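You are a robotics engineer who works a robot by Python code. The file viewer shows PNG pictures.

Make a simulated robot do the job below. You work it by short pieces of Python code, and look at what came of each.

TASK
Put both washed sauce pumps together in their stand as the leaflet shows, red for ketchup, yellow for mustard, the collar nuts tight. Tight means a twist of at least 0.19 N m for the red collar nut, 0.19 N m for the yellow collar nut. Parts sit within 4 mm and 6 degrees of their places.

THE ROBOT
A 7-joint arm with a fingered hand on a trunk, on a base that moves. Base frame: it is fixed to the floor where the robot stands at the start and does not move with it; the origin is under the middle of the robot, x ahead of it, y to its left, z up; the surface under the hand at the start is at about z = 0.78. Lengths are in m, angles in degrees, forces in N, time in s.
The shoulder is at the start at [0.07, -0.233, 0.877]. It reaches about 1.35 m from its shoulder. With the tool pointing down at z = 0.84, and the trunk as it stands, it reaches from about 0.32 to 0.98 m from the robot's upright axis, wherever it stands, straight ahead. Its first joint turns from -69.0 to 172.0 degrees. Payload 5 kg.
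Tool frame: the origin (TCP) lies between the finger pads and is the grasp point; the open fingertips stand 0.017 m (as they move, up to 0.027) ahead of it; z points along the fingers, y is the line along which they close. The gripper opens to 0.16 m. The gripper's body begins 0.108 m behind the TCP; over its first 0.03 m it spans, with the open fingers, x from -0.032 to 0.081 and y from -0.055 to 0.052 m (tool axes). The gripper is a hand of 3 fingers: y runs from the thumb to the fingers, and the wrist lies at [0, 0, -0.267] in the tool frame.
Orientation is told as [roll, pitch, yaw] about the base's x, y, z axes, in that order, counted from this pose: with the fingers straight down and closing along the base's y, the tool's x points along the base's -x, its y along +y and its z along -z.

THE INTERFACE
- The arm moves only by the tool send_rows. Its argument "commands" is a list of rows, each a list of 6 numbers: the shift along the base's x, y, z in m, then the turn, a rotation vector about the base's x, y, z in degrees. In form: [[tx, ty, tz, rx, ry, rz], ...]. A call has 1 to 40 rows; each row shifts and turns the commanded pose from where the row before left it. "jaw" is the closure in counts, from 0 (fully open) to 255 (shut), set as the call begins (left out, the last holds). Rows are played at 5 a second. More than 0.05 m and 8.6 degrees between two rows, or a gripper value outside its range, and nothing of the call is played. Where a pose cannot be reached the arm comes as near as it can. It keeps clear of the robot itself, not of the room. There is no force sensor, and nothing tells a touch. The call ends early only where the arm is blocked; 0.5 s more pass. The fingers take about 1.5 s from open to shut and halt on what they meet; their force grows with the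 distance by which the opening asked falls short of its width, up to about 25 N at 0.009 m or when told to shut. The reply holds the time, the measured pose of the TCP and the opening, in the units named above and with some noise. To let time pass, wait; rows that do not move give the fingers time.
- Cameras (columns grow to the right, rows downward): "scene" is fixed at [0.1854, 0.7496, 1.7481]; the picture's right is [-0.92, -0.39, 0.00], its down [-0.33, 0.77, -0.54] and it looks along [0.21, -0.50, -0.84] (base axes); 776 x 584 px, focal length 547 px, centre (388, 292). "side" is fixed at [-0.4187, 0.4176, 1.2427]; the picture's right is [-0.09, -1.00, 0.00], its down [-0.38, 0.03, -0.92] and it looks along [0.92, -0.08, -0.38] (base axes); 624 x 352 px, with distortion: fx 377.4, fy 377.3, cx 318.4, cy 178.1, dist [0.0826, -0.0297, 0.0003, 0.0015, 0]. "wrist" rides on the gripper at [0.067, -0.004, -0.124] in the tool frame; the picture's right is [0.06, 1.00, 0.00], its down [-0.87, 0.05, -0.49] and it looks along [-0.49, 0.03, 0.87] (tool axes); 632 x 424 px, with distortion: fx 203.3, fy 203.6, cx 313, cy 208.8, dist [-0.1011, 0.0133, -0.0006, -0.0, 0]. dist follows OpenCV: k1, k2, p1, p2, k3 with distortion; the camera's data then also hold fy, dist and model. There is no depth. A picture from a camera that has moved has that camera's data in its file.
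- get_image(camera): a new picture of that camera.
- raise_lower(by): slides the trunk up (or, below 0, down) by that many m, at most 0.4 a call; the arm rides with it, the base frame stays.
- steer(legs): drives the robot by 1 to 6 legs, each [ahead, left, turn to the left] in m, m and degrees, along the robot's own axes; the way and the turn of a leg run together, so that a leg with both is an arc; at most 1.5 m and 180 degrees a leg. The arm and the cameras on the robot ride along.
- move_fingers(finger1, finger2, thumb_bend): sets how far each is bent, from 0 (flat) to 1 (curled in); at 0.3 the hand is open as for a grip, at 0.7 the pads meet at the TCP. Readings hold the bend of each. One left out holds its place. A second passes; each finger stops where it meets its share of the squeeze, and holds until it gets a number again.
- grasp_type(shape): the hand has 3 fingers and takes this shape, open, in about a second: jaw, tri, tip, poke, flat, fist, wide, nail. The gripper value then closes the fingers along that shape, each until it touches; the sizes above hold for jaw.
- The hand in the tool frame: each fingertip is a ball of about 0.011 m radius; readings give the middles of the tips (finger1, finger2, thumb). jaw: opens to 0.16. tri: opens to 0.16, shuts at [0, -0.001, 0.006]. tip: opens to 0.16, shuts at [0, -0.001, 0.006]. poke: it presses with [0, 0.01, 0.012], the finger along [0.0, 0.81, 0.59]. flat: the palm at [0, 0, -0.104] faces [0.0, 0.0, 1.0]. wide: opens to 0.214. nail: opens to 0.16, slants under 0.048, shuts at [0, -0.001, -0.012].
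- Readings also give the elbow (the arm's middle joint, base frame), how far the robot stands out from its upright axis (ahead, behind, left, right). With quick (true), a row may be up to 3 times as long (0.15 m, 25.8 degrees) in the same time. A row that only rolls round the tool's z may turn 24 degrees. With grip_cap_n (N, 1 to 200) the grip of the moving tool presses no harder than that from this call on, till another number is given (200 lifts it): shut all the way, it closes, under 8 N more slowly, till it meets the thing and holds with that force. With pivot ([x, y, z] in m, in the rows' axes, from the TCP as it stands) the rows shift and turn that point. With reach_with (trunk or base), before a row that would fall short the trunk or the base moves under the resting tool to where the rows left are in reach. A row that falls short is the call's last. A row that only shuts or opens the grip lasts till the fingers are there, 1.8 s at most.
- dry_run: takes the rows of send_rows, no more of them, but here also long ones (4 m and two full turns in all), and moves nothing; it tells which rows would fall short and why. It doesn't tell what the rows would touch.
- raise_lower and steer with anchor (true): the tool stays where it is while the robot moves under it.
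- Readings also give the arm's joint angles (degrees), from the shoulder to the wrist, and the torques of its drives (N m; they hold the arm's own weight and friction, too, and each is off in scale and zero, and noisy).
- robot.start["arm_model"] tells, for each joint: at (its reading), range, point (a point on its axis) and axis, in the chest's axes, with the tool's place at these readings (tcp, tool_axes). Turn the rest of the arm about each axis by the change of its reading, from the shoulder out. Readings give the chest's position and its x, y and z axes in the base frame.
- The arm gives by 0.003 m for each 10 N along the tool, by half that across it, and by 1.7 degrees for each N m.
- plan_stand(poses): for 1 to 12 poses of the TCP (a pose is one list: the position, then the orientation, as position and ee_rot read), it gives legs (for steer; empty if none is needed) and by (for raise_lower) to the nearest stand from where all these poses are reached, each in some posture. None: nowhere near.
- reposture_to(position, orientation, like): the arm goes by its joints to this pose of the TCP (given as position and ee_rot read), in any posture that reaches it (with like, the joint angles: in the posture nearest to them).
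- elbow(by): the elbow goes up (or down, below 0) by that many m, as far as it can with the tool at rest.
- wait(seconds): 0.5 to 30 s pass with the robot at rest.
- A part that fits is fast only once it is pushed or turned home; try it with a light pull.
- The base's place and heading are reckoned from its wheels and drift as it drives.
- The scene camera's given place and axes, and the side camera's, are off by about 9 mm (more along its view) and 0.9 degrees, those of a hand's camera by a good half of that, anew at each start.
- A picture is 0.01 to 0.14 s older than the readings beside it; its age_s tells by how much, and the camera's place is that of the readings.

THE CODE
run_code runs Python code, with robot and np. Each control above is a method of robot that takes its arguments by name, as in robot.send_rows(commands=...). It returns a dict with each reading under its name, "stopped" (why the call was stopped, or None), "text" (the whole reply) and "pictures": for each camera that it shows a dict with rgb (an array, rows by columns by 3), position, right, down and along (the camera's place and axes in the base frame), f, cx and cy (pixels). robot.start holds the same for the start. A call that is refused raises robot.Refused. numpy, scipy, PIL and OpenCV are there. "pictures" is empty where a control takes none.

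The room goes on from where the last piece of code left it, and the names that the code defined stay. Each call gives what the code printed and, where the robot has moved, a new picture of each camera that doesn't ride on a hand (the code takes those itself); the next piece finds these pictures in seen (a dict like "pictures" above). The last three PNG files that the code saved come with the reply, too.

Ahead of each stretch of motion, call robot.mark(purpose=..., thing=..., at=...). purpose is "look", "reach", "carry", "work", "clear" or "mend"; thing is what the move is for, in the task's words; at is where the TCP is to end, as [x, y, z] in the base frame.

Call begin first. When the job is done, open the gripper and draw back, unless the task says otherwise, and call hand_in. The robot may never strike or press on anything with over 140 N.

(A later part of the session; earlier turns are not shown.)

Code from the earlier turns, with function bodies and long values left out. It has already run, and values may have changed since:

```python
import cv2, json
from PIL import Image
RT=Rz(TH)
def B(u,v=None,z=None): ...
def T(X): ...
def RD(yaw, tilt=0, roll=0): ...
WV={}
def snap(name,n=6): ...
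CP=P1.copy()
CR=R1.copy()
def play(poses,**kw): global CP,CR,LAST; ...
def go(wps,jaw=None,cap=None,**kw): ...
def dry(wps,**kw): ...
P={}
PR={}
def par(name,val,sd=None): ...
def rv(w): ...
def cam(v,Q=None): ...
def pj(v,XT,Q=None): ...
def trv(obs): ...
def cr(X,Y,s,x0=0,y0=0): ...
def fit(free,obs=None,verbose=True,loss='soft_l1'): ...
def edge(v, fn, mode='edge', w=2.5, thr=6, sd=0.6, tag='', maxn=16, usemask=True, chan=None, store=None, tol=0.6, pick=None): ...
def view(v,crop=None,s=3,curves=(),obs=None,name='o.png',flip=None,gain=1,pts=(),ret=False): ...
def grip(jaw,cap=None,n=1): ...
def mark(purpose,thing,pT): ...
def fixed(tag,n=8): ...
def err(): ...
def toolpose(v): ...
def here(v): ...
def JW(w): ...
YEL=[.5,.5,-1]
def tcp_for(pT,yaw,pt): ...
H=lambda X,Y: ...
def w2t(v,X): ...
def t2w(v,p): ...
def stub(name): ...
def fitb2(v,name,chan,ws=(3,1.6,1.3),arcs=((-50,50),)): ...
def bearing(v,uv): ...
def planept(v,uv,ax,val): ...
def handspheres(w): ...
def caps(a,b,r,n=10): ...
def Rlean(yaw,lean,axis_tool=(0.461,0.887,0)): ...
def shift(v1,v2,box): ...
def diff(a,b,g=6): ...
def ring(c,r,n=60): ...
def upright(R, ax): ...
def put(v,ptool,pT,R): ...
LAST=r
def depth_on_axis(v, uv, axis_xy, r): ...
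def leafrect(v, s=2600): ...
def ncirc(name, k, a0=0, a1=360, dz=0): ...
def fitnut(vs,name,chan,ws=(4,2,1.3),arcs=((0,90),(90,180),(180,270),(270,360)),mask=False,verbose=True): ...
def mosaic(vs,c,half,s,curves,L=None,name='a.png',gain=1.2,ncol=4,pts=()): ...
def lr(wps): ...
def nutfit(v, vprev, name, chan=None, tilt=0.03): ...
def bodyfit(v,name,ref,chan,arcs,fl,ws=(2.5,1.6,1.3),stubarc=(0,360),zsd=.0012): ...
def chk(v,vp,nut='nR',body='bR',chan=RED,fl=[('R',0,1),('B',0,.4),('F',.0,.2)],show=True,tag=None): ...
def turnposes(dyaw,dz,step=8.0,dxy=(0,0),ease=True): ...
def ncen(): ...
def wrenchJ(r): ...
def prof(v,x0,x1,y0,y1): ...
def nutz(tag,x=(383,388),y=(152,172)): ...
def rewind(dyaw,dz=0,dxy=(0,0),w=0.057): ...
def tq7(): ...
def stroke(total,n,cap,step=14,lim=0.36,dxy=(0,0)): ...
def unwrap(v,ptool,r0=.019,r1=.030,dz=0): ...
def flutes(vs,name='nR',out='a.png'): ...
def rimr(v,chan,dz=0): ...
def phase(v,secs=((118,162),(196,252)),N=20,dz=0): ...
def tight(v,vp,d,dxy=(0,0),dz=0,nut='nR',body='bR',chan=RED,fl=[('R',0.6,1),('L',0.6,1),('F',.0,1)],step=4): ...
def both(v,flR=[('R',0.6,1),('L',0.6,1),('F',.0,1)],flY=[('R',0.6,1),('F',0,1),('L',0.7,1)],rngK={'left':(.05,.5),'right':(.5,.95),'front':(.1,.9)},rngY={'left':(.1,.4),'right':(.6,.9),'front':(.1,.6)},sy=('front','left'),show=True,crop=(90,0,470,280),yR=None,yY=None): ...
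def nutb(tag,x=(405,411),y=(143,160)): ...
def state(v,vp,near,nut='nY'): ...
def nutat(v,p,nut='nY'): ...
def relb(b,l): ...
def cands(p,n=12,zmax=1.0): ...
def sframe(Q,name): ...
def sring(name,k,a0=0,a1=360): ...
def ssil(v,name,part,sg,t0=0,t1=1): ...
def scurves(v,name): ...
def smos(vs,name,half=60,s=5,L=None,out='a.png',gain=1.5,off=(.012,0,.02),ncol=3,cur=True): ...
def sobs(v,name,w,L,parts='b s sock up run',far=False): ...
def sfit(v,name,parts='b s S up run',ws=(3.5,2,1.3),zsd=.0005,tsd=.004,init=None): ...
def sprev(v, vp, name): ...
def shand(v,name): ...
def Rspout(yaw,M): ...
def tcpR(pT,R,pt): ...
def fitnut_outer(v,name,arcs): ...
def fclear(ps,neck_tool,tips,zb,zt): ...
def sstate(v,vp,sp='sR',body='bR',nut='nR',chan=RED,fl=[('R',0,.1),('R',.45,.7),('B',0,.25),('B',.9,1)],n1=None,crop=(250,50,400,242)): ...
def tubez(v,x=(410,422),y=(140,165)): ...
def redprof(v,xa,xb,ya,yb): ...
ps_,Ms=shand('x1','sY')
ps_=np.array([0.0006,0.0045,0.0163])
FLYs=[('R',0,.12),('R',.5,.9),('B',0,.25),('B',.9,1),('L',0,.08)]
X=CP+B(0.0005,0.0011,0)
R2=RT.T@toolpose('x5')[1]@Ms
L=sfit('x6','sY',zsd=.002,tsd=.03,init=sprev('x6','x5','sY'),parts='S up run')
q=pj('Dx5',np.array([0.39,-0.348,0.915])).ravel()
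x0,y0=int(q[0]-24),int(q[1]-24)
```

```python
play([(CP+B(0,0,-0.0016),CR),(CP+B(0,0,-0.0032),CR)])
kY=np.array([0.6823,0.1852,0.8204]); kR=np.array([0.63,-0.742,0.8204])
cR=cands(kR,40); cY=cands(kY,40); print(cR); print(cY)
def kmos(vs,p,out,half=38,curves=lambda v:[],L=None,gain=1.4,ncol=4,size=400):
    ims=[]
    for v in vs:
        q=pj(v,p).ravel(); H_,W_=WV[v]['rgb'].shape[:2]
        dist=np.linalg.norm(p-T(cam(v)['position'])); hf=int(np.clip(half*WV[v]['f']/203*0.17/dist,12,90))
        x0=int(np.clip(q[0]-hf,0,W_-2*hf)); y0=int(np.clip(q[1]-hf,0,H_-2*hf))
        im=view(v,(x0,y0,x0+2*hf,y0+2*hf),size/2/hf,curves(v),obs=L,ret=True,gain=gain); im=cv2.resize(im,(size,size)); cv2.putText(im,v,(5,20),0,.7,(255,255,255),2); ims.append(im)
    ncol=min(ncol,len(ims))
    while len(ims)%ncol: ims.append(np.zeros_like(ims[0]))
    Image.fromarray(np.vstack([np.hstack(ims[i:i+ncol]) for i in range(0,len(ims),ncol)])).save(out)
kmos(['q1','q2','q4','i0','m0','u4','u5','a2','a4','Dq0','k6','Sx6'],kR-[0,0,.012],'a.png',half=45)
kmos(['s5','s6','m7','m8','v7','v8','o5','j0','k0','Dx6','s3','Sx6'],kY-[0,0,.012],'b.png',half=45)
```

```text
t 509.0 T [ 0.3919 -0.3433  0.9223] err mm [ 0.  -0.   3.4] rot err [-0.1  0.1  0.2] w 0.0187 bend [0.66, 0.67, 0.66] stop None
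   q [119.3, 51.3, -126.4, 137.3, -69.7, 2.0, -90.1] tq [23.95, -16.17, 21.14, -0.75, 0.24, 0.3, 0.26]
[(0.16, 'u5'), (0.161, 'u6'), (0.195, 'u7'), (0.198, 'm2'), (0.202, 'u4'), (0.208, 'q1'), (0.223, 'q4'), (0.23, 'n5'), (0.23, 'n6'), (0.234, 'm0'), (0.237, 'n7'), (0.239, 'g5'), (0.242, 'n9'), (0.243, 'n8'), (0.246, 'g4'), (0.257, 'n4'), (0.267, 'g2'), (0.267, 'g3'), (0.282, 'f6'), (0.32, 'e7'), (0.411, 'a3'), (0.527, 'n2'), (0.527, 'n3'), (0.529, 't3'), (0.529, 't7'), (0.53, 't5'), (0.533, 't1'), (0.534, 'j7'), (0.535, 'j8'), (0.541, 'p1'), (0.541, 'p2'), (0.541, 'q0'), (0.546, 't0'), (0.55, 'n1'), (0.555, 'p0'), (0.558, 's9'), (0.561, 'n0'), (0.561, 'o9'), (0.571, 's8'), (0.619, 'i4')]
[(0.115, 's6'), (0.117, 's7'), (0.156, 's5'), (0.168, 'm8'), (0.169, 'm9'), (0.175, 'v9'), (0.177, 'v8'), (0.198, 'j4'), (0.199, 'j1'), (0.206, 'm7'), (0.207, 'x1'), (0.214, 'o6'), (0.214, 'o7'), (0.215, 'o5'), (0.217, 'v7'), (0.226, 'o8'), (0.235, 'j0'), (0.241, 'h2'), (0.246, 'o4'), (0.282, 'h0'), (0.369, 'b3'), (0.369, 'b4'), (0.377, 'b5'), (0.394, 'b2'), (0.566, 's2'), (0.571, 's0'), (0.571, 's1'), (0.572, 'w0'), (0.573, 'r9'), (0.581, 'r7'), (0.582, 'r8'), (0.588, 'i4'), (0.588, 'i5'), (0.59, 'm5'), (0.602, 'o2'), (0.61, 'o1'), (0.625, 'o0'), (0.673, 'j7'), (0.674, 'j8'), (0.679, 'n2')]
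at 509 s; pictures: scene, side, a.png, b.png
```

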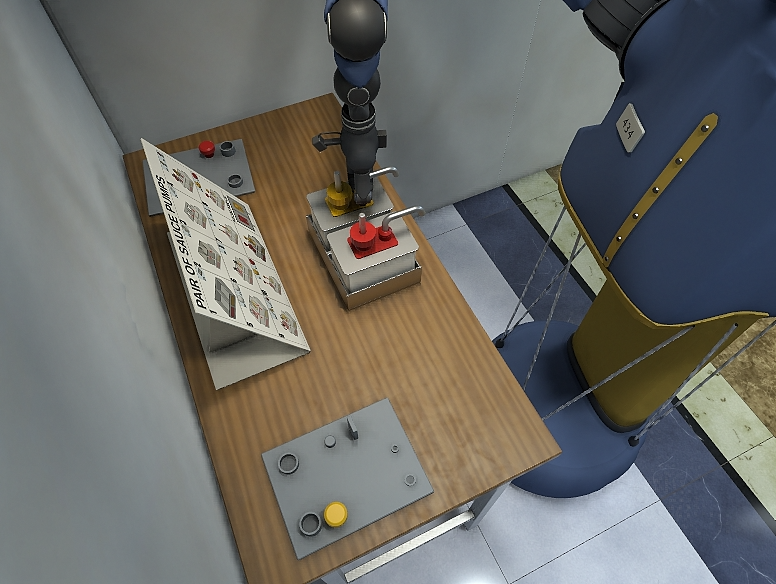

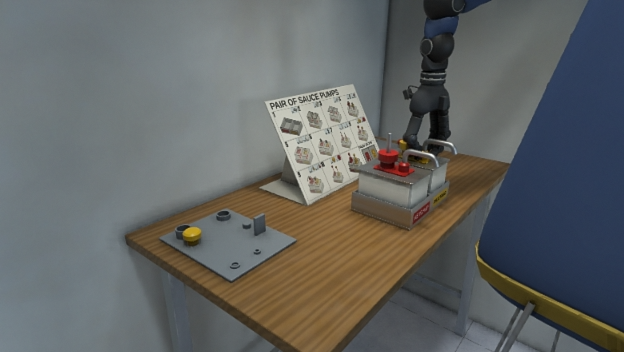

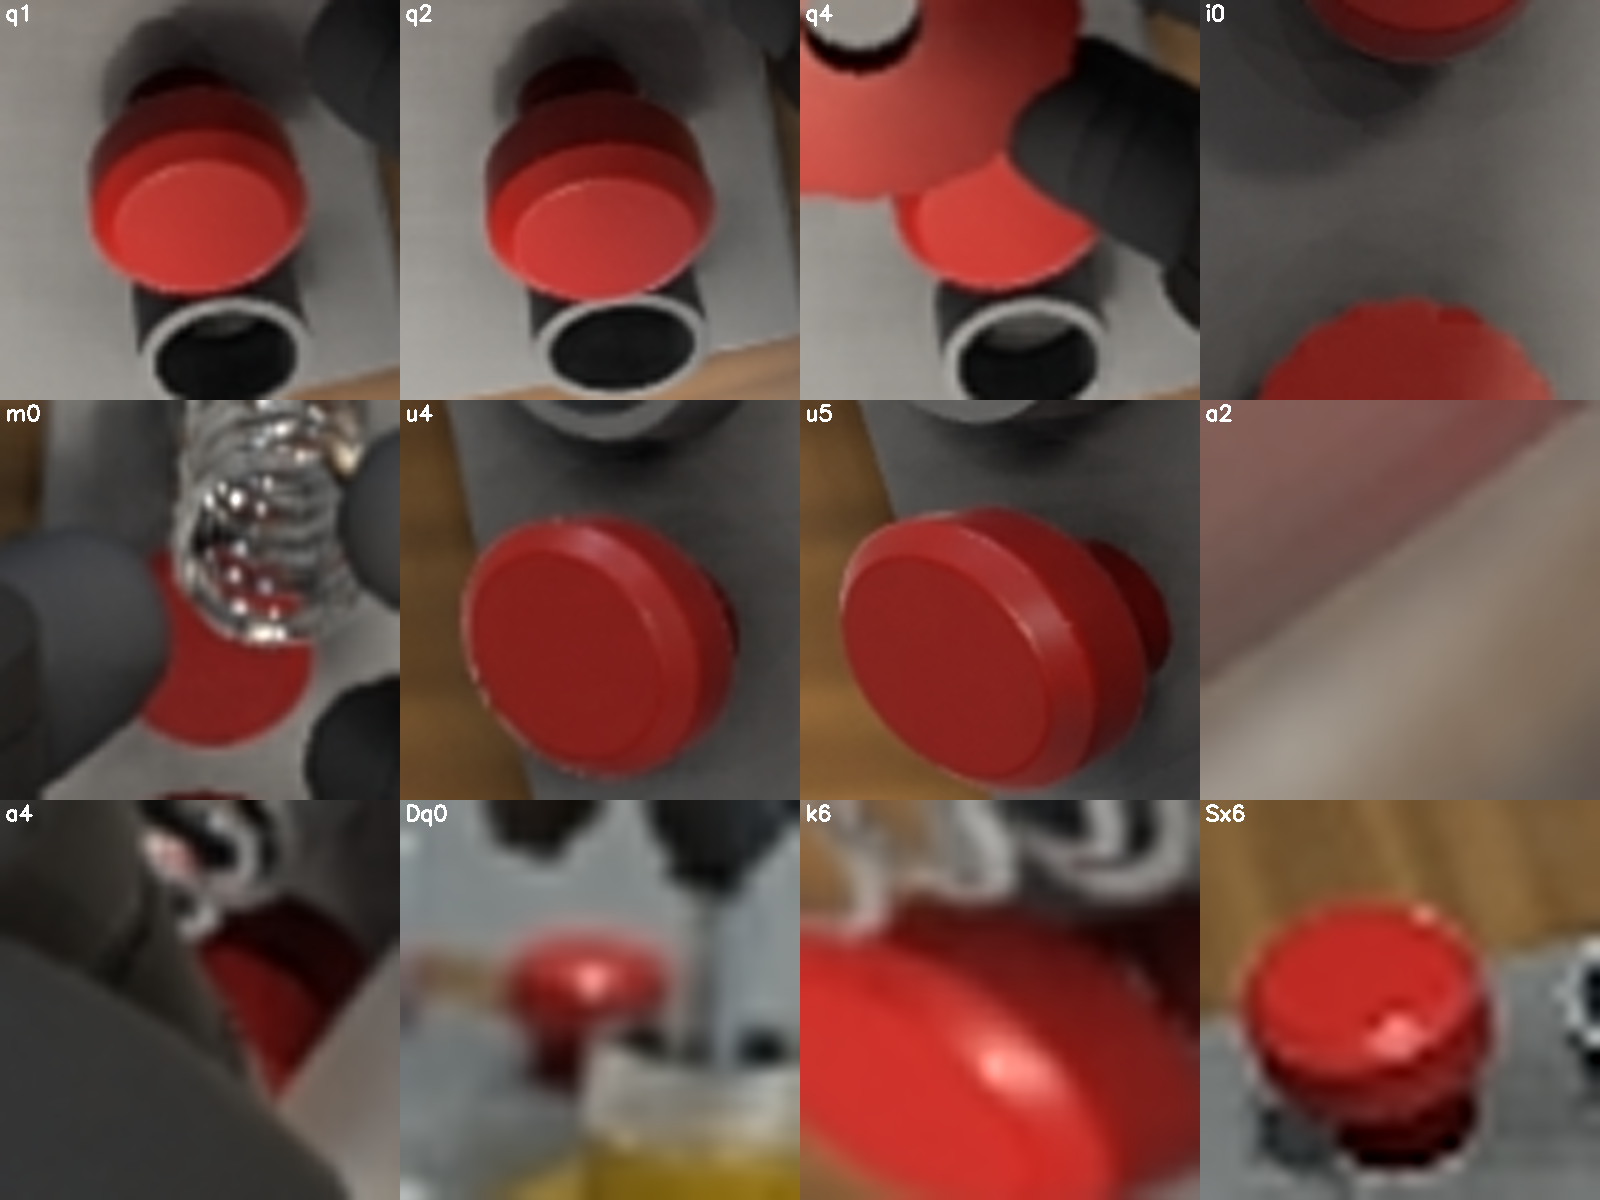

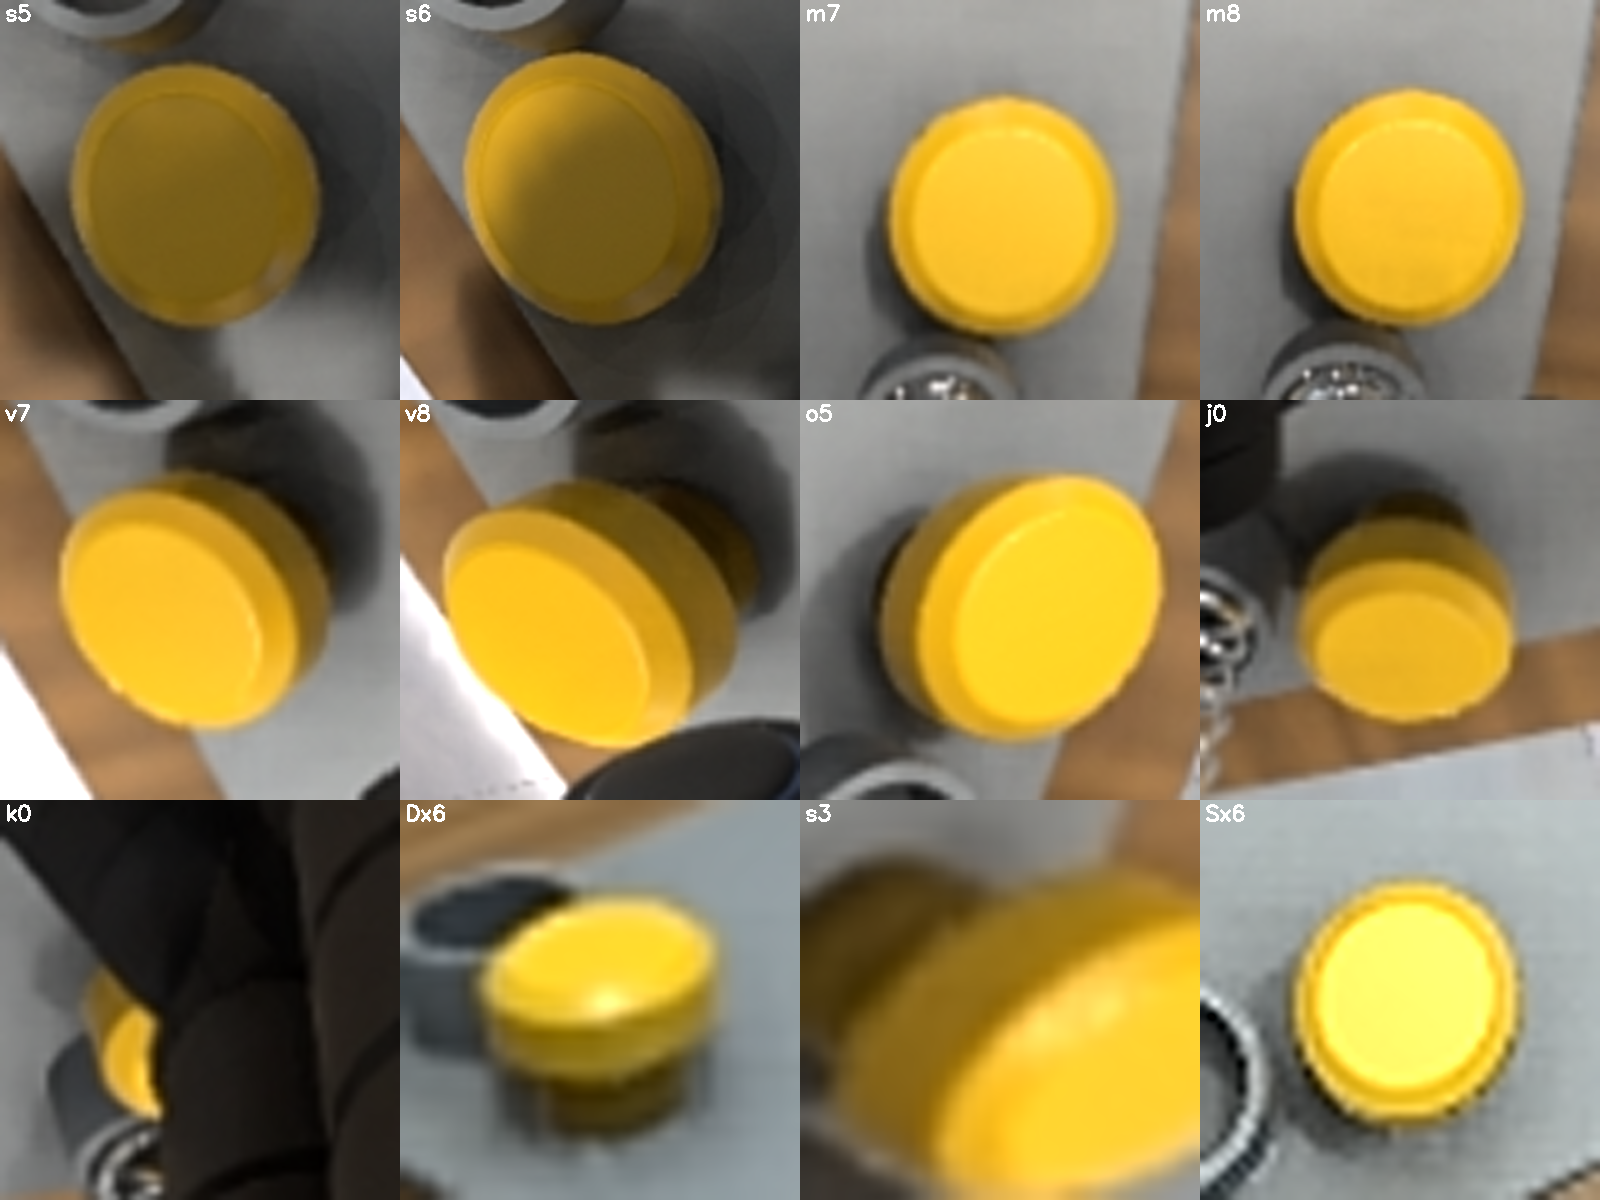

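```python
par('kd',[.0115,.018,.018,.0275,.0148,.031],[.002,.002,.004,.004,.002,.002])  # r stem, r cap, h cap bottom, h cap top, r top, h top
def kring(name,k,a0=0,a1=360):
    def f(Q,t):
        q=Q[name]; d=Q['kd']; r,h={'f':(d[0],0),'b':(d[1],d[2]),'s':(d[1],d[3]),'t':(d[4],d[5])}[k]; a=np.radians(a0+(a1-a0)*t)
        return q[:3]+np.c_[r*np.cos(a),r*np.sin(a),h+0*a]@rv(np.array([-q[4],q[3],0.])).T
    return f
def kobs(v,name,w,L,parts):
    c=T(cam(v)['position'])-P[name][:3]; a=np.degrees(np.arctan2(c[1],c[0])); k=dict(w=w,store=L,usemask=False,sd=.4,thr=2.5,maxn=6)
    if 'f' in parts: edge(v,kring(name,'f',a-40,a+40),**k)
    if 'b' in parts: edge(v,kring(name,'b',a-65,a+65),**k)
    if 's' in parts: edge(v,kring(name,'s',a-70,a+70),**k)
    if 'S' in parts: edge(v,kring(name,'s',a+85,a+135),**k); edge(v,kring(name,'s',a-135,a-85),**k)
    if 'F' in parts: edge(v,kring(name,'s',a+135,a+225),**k)
    if 't' in parts: edge(v,kring(name,'t',a-80,a+80),**k)
    if 'T' in parts: edge(v,kring(name,'t',a+100,a+260),**k)
kc=lambda nm:(lambda v:[kring(nm,k) for k in 'fbst'])
X,e=trv([('u4',cr(570-400,655-400,400/76,*[0,0]))][:0]+[]) if False else (None,None)
par('kY',[0.6823,0.1852,0.7893,0,0],[.003,.003,.0003,1e-4,1e-4]); par('kR',[0.63,-0.742,0.7893,0,0],[.003,.003,.0003,1e-4,1e-4])
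kmos(['q1','q2','u4','u5','Sx6','Dq0'],kR-[0,0,.012],'a.png',half=45,curves=kc('kR'),ncol=3,size=500)
kmos(['s5','m8','v7','v8','j0','Dx6'],kY-[0,0,.012],'b.png',half=45,curves=kc('kY'),ncol=3,size=500)
```

```text
at 509 s; pictures: a.png, b.png
```

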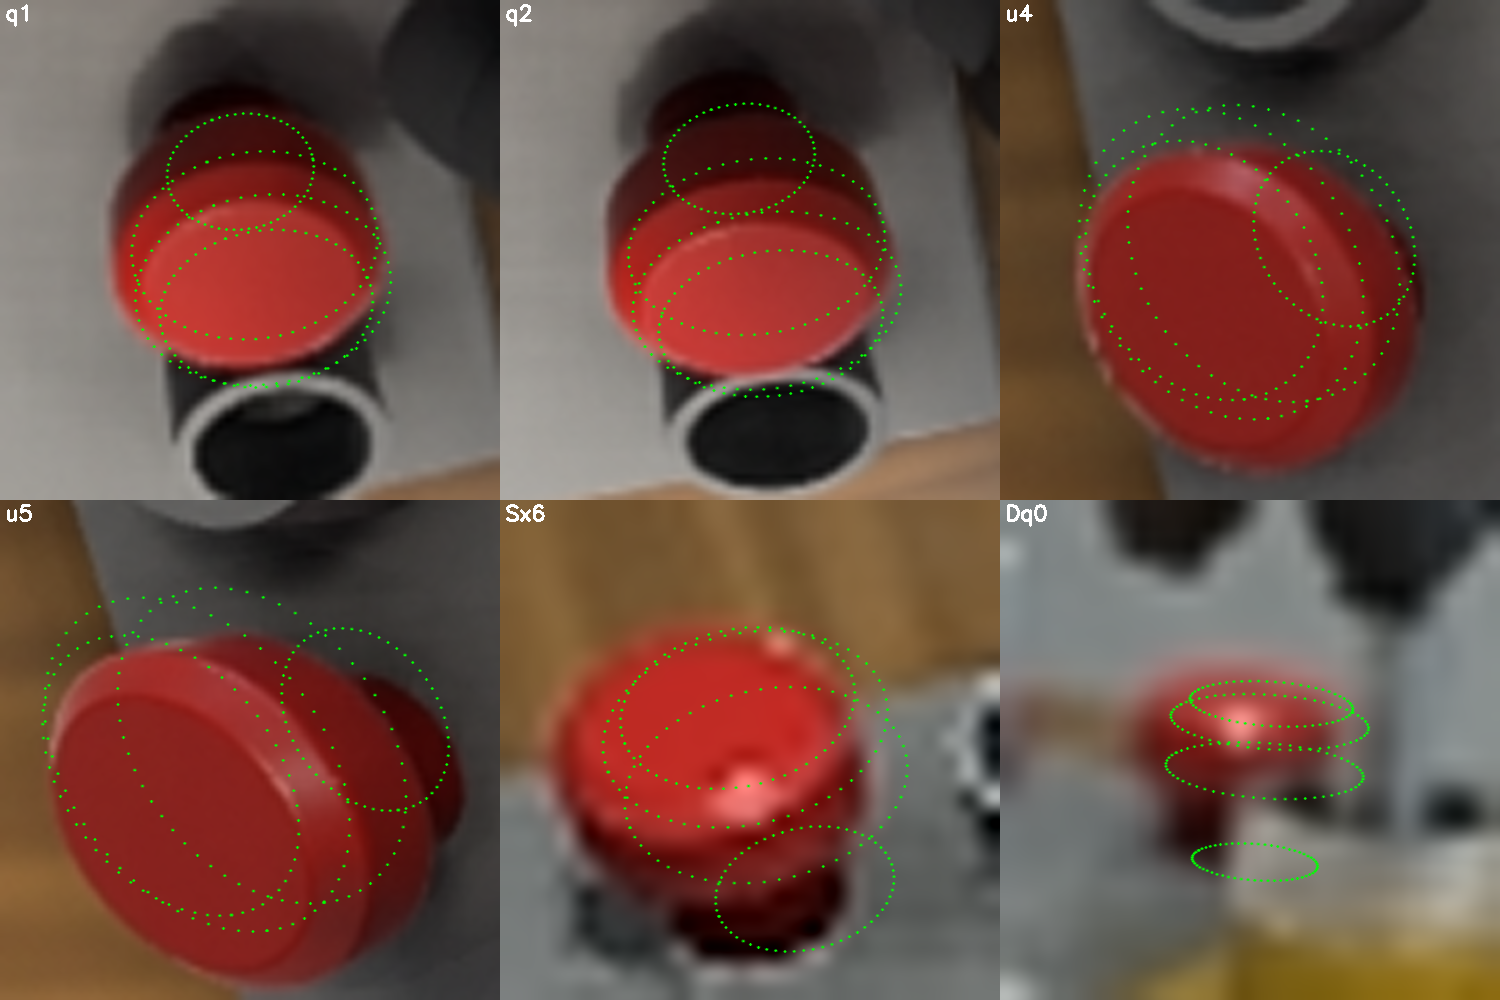

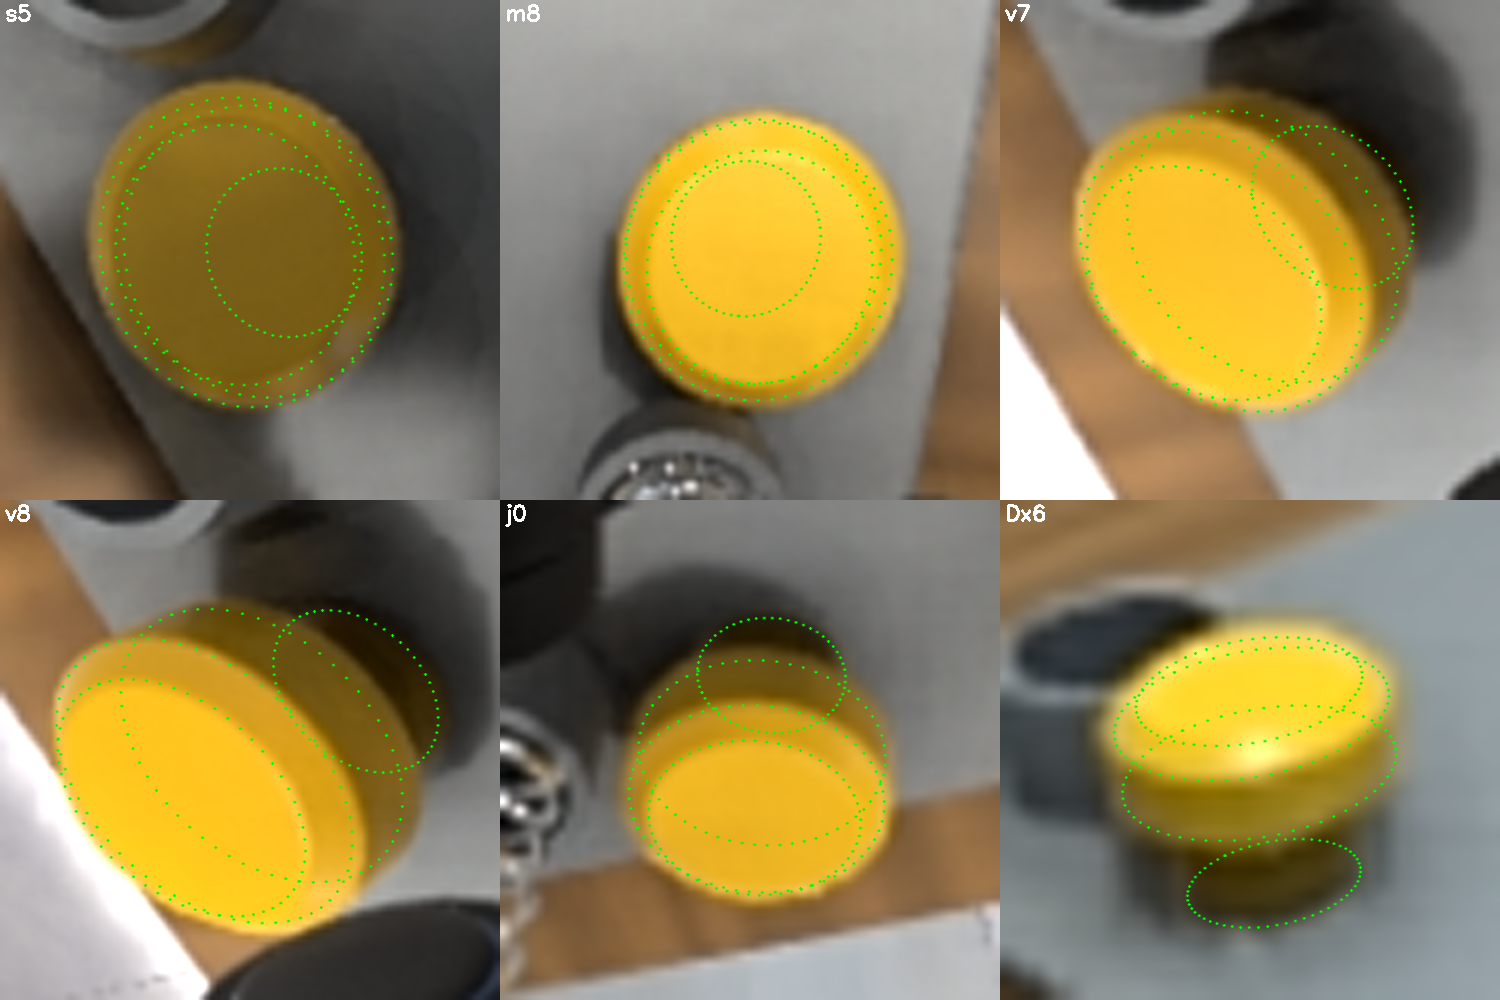

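```python
P['kd'][:]=[.012,.019,.018,.0283,.0157,.0318]; P['kR'][:2]=[0.6355,-0.7422]; P['kY'][:2]=[0.6827,0.1852]
PR['kR']=(P['kR'].copy(),PR['kR'][1])
VK={'kY':{'s5':'sSFt','m8':'sSFtT','v7':'bsSt','v8':'fbsSt','j0':'fbsSt','o5':'bsSt'},'kR':{'q1':'fbsSt','q2':'fbsSt','u4':'bsSt','u5':'fbsSt'}}
fr=[]
for nm in VK:
    for v in VK[nm]:
        if 'n_'+v not in P: par('n_'+v,np.zeros(6),[.0008]*3+[.002]*3); fr.append('n_'+v)
for w in (3.5,2.5,1.5,1.2):
    L=[]
    for nm in VK:
        for v,pp in VK[nm].items(): kobs(v,nm,w,L,pp)
    SD,pr=fit(['kd','kY','kR']+fr,L,loss='cauchy',verbose=w<1.3)
for k in ('kd','kY','kR'): print(k,P[k].round(4),SD[k].round(4))
kmos(['q1','q2','u4','u5','Sx6','Dq0'],kR-[0,0,.012],'a.png',half=45,curves=kc('kR'),ncol=3,size=450,L=L)
kmos(['s5','m8','v7','v8','j0','Dx6'],kY-[0,0,.012],'b.png',half=45,curves=kc('kY'),ncol=3,size=450,L=L)
```

```text
rms px {'s5': 0.32, 'm8': 0.1, 'v7': 0.14, 'v8': 0.21, 'j0': 0.39, 'o5': 0.18, 'q1': 0.28, 'q2': 0.36, 'u4': 0.26, 'u5': 0.3}
kd [0.0123 0.0189 0.0164 0.0279 0.015  0.0315] [0.0003 0.     0.0003 0.0003 0.0001 0.0003]
kY [ 0.6829  0.1849  0.7894 -0.     -0.    ] [0.0001 0.0001 0.0003 0.0001 0.0001]
kR [ 0.6357 -0.7421  0.7891 -0.      0.    ] [0.0003 0.0002 0.0003 0.0001 0.0001]
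at 509 s; pictures: a.png, b.png
```

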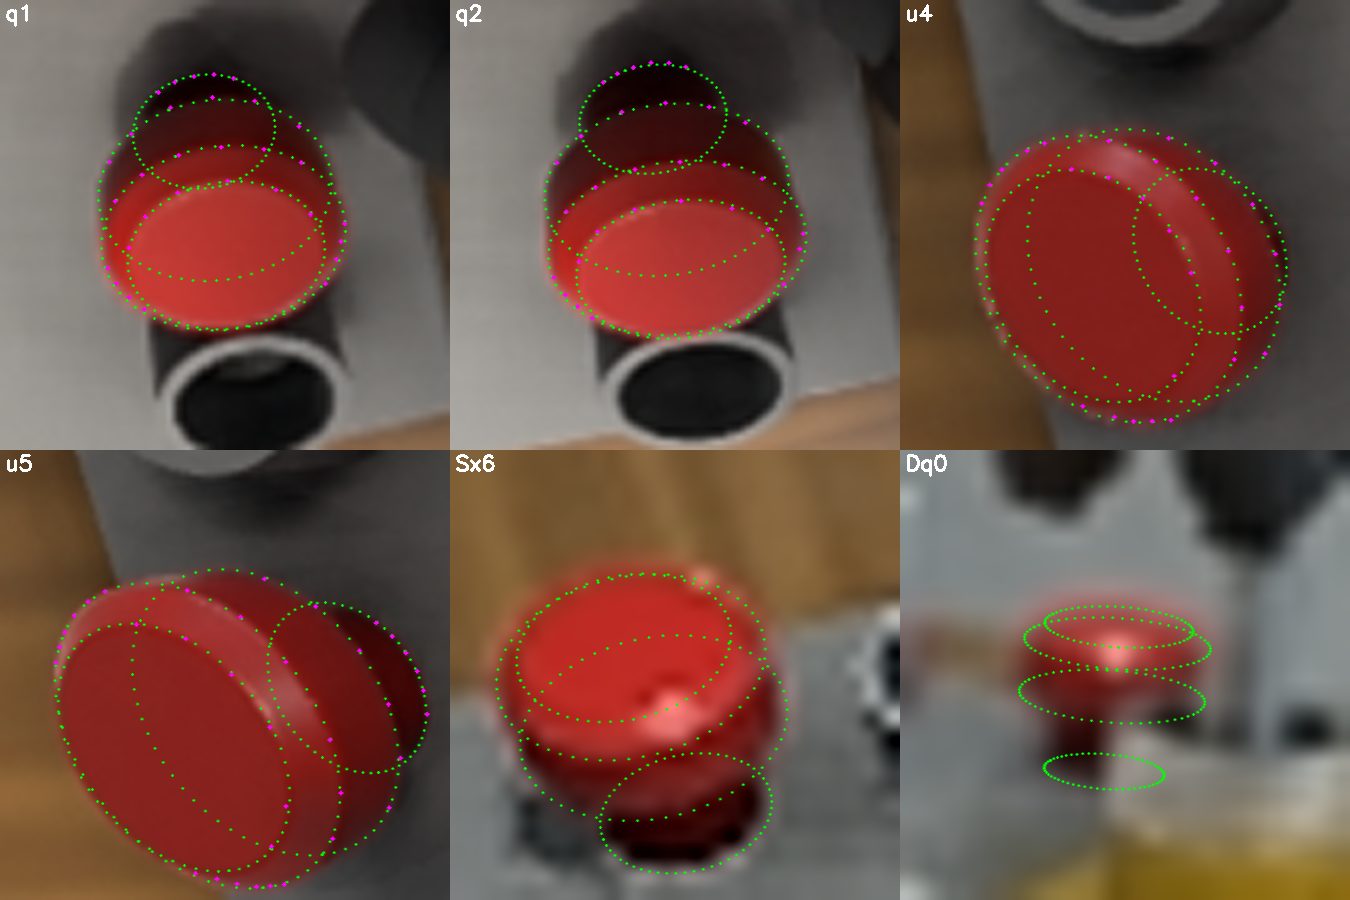

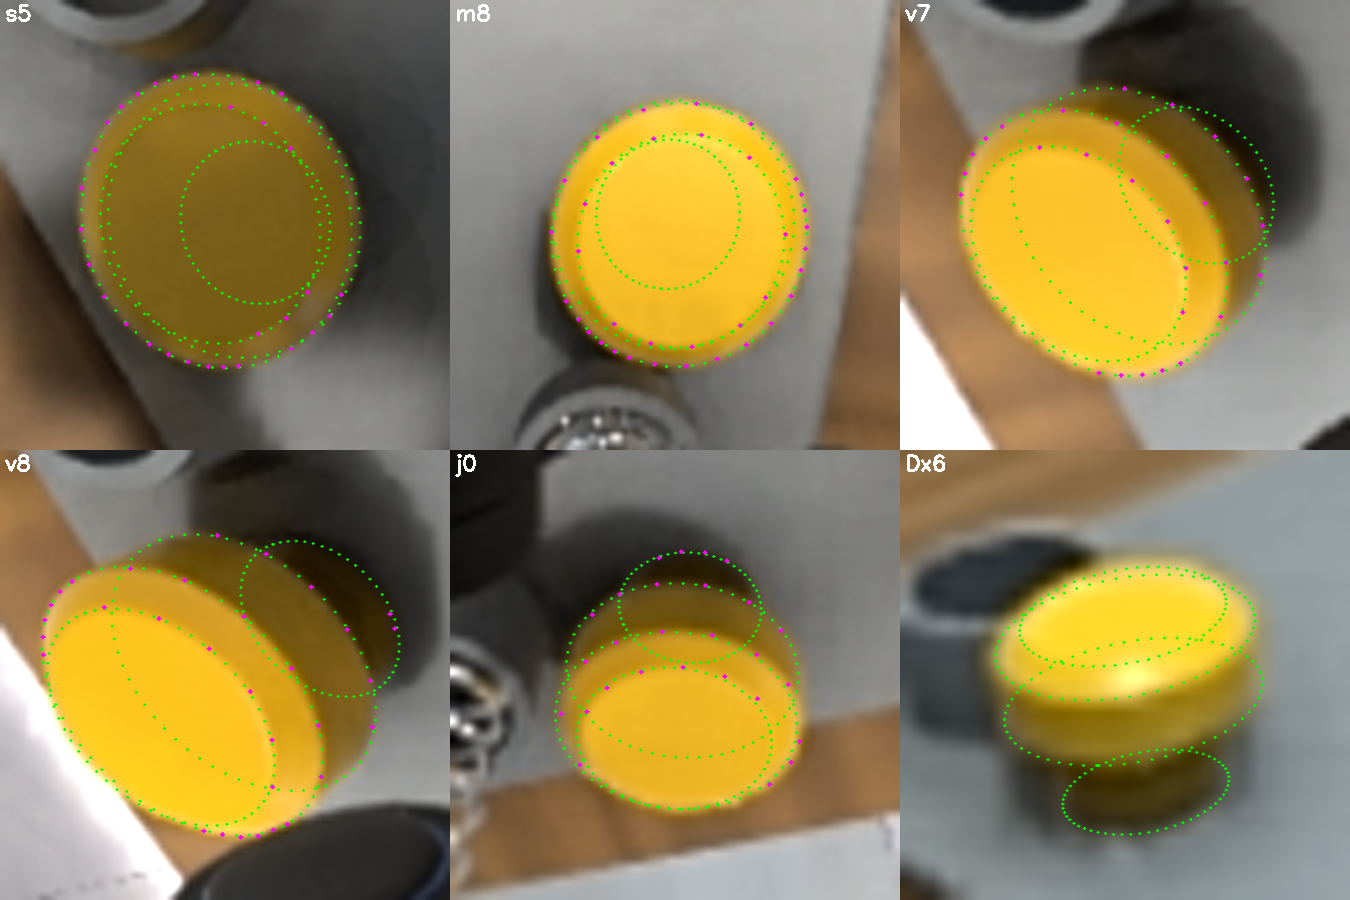

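```python
kR0=P['kR'].copy(); kY0=P['kY'].copy(); c0=T(CP)
mark('clear','yellow spout',c0+[0,0,0.11])
grip(JW(0.058),15)
snap('x7'); fixed('x7')
KT=np.array([0.0,0.0038,0.0272]); YK=160
pg=tcp_for(kR0[:3],YK,KT)
wps=[(B(c0+[-0.002,0,0.115]),RD(YK)),(B(0.51,-0.64,1.02),RD(YK)),(B(pg+[0,0,0.11]),RD(YK)),(B(pg+[0,0,0.04]),RD(YK))]
bl=[0.02,0.07,0.05]; dry(wps,blend=bl)
mark('reach','red knob',pg)
go(wps,blend=bl)
snap('x8'); fixed('x8')
def kfit(v,name,parts='bsStT',zsd=.0005,tsd=1e-4,init=None,ws=(3.5,2,1.2)):
    par(name,P[name] if init is None else init,[.003,.003,zsd,tsd,tsd])
    for w in ws:
        L=[]; kobs(v,name,w,L,parts); SD,pr=fit([name],L,loss='cauchy',verbose=False)
    ax=toolpose(v)[1].T@B(np.array([P[name][3],P[name][4],1.]))
    print(name,P[name][:3].round(4),np.degrees(P[name][3:]).round(2),'sd',(SD[name][:3]*1e3).round(2),np.degrees(SD[name][3:]).round(2),'rms',np.sqrt(np.mean(np.concatenate(pr)**2)).round(2),len(L),'tool',w2t(v,P[name][:3]).round(4),'axis tool',ax.round(3)); return L
L=kfit('x8','kR',init=kR0+[-0.001,-0.001,0,0,0],ws=(2.5,1.6,1.2))
view('x8',(230,110,410,280),6,kc('kR')('x8'),L,name='a.png',gain=1.3)
mosaic(['Sx8','Dx8'],np.array([0.40,-0.29,0.93]),60,6.5,[],name='b.png')
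```

```text
t 510.4 T [ 0.3917 -0.3432  0.9219] err mm [-0.2  0.1  3. ] rot err [-0.   0.3  0.3] w 0.0597 bend [0.56, 0.56, 0.54] stop None
   q [119.2, 51.3, -126.4, 137.3, -69.7, 2.0, -90.1] tq [24.24, -15.67, 20.51, -1.14, -0.17, 0.27, 0.17]
   tips [[0.0147, 0.0382, 0.0065], [-0.0153, 0.0389, 0.007], [0.0, -0.0415, 0.0038]]
18 rows: every row is in reach
fingertips at the last pose, as now bent (base frame): [[1.006, -0.057, 0.853], [0.979, -0.071, 0.853], [0.955, 0.007, 0.856]]
t 515.1 T [ 0.6394 -0.7403  0.86  ] err mm [ 2.4 -1.8  3.7] rot err [-0.1  0.  -0.2] w 0.0597 bend [0.56, 0.56, 0.55] stop None
   q [107.8, 51.0, -131.5, 72.8, -66.6, 18.1, -149.4] tq [33.87, -15.7, 22.58, -7.78, -0.11, 0.37, 0.22]
kR [ 0.6351 -0.7415  0.7886] [-0.  0.] sd [0.18 0.11 0.41] [0.01 0.01] rms 0.32 6 tool [-0.0019  0.0031  0.0701] axis tool [-0.003  0.002 -1.   ]
at 515 s; pictures: scene, side, a.png, b.png
```

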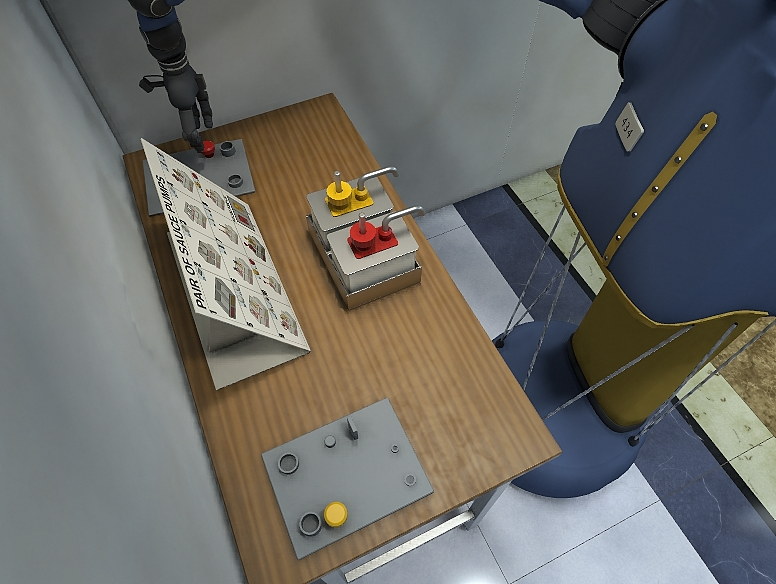

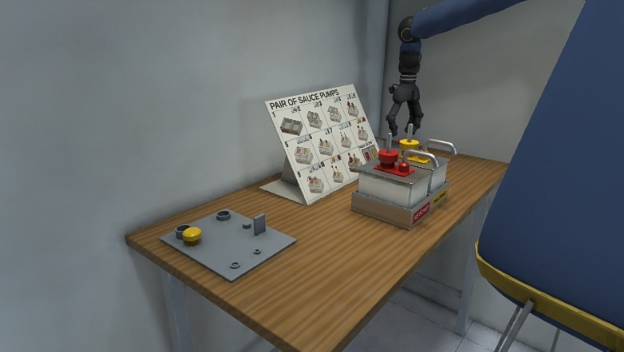

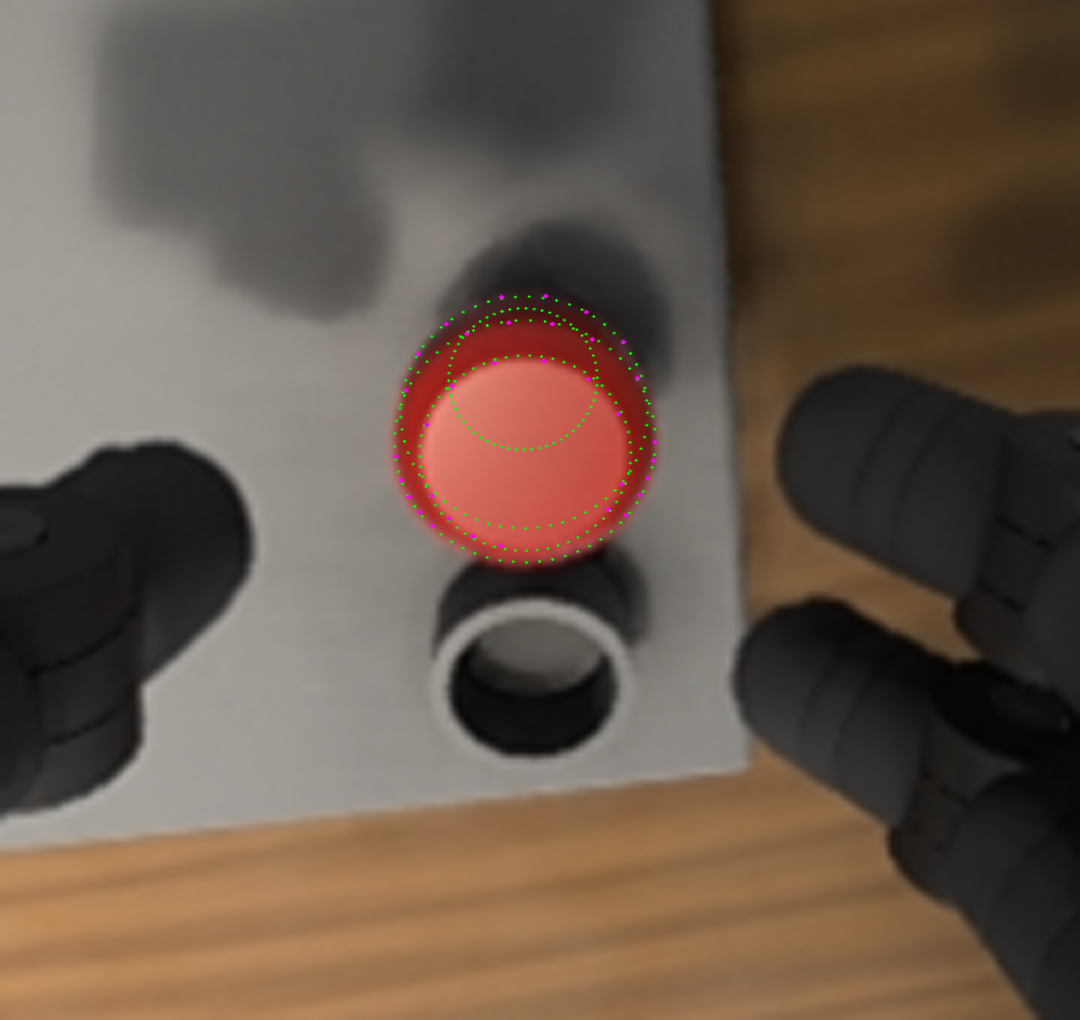

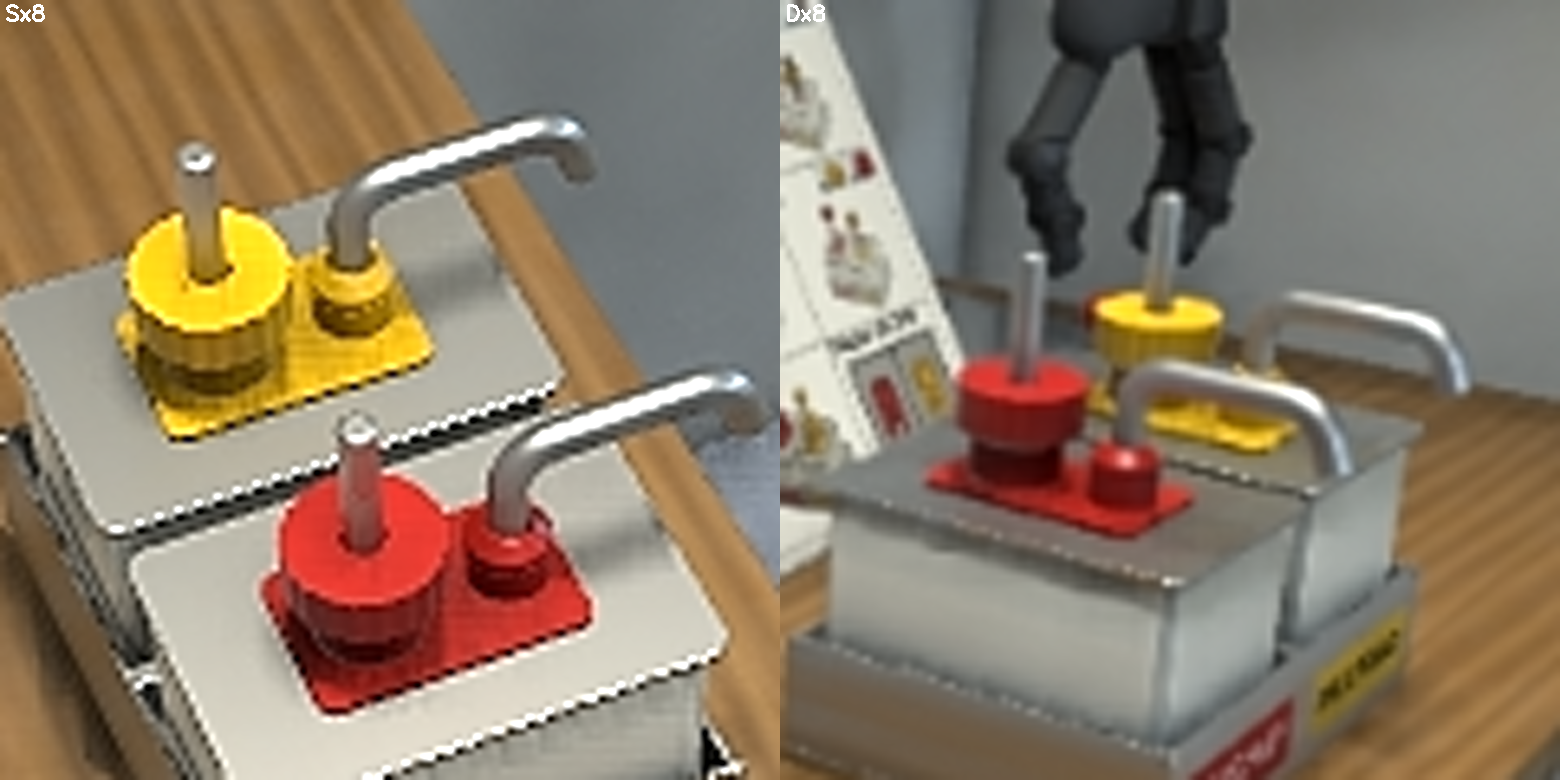

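```python
view('x8',None,2,kc('kR')('x8'),name='a.png',gain=1.2)
X,R=put('x8',KT,P['kR'][:3],RD(160)); print(X, T(X), here('x8'), T(CP), LAST['fingertips'], LAST['grip_width'], LAST['joint angles'])
```

```text
[ 0.9727 -0.0298  0.8135] [ 0.6352 -0.7373  0.8135] [ 0.6382 -0.7392  0.8586] [ 0.637  -0.7385  0.8563] [[0.0147, 0.0382, 0.0065], [-0.0153, 0.0389, 0.007], [0.0, -0.0415, 0.0038]] 0.0597 [107.8, 51.0, -131.5, 72.8, -66.6, 18.1, -149.4]
at 515 s; pictures: a.png
```

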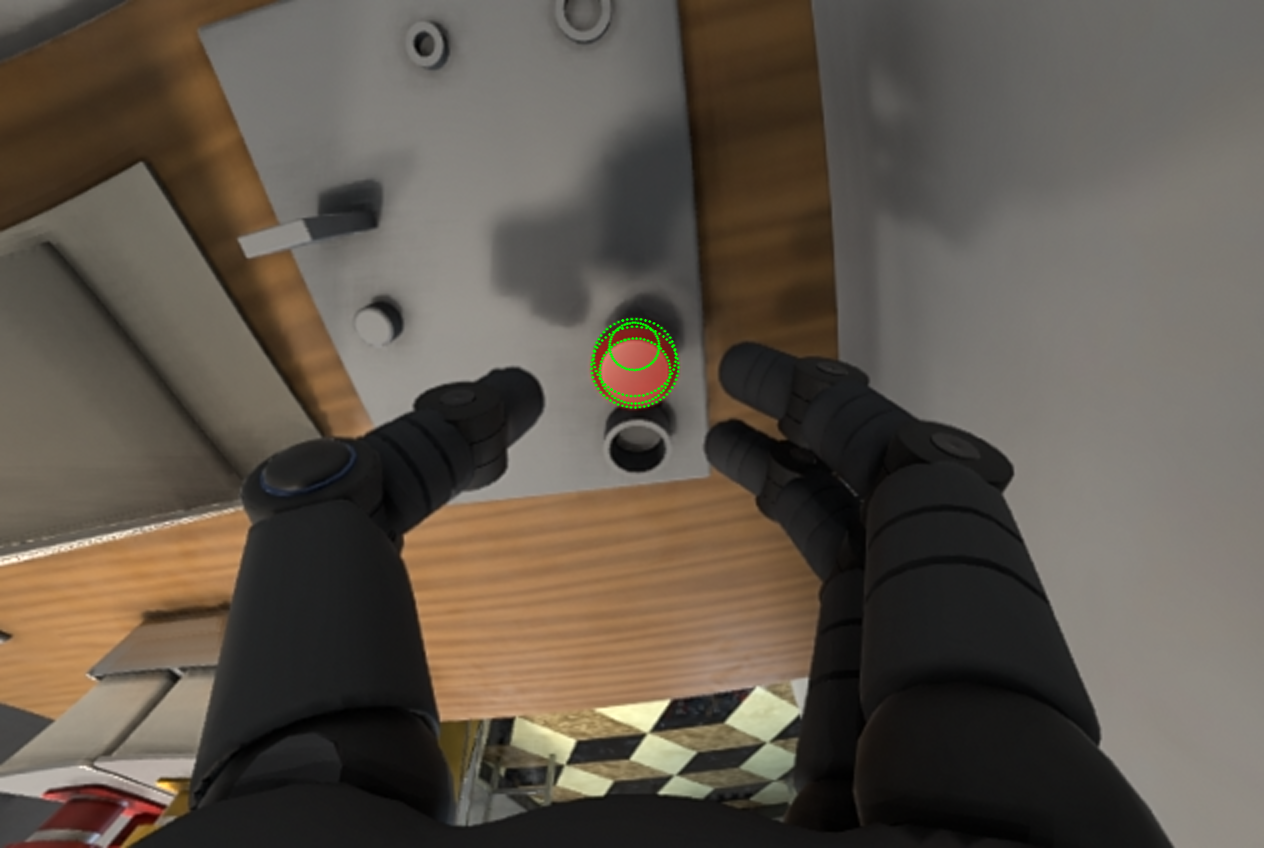

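```python
mark('reach','red knob',T(X))
go([(X,R,0.02)])
snap('x9'); L=kfit('x9','kR'); print(here('x9'),err())
kmos(['x9'],P['kR'][:3]+[0,0,.02],'a.png',half=60,curves=kc('kR'),L=L,size=800)
```

```text
t 516.2 T [ 0.6359 -0.738   0.8168] err mm [ 0.6 -0.8  3.3] rot err [-0.1  0.3 -0.3] w 0.0597 bend [0.56, 0.56, 0.55] stop None
   q [102.7, 51.7, -127.2, 71.9, -66.3, 15.2, -150.0] tq [34.28, -9.85, 22.69, -6.34, 0.1, 0.2, 0.25]
kR [ 0.6358 -0.7412  0.7887] [-0.  0.] sd [0.17 0.08 0.3 ] [0.01 0.01] rms 0.31 6 tool [0.0006 0.005  0.0281] axis tool [-0.003  0.001 -1.   ]
[ 0.6371 -0.7363  0.8167] [ 0.0006 -0.0008  0.0033]
at 516 s; pictures: scene, side, a.png
```

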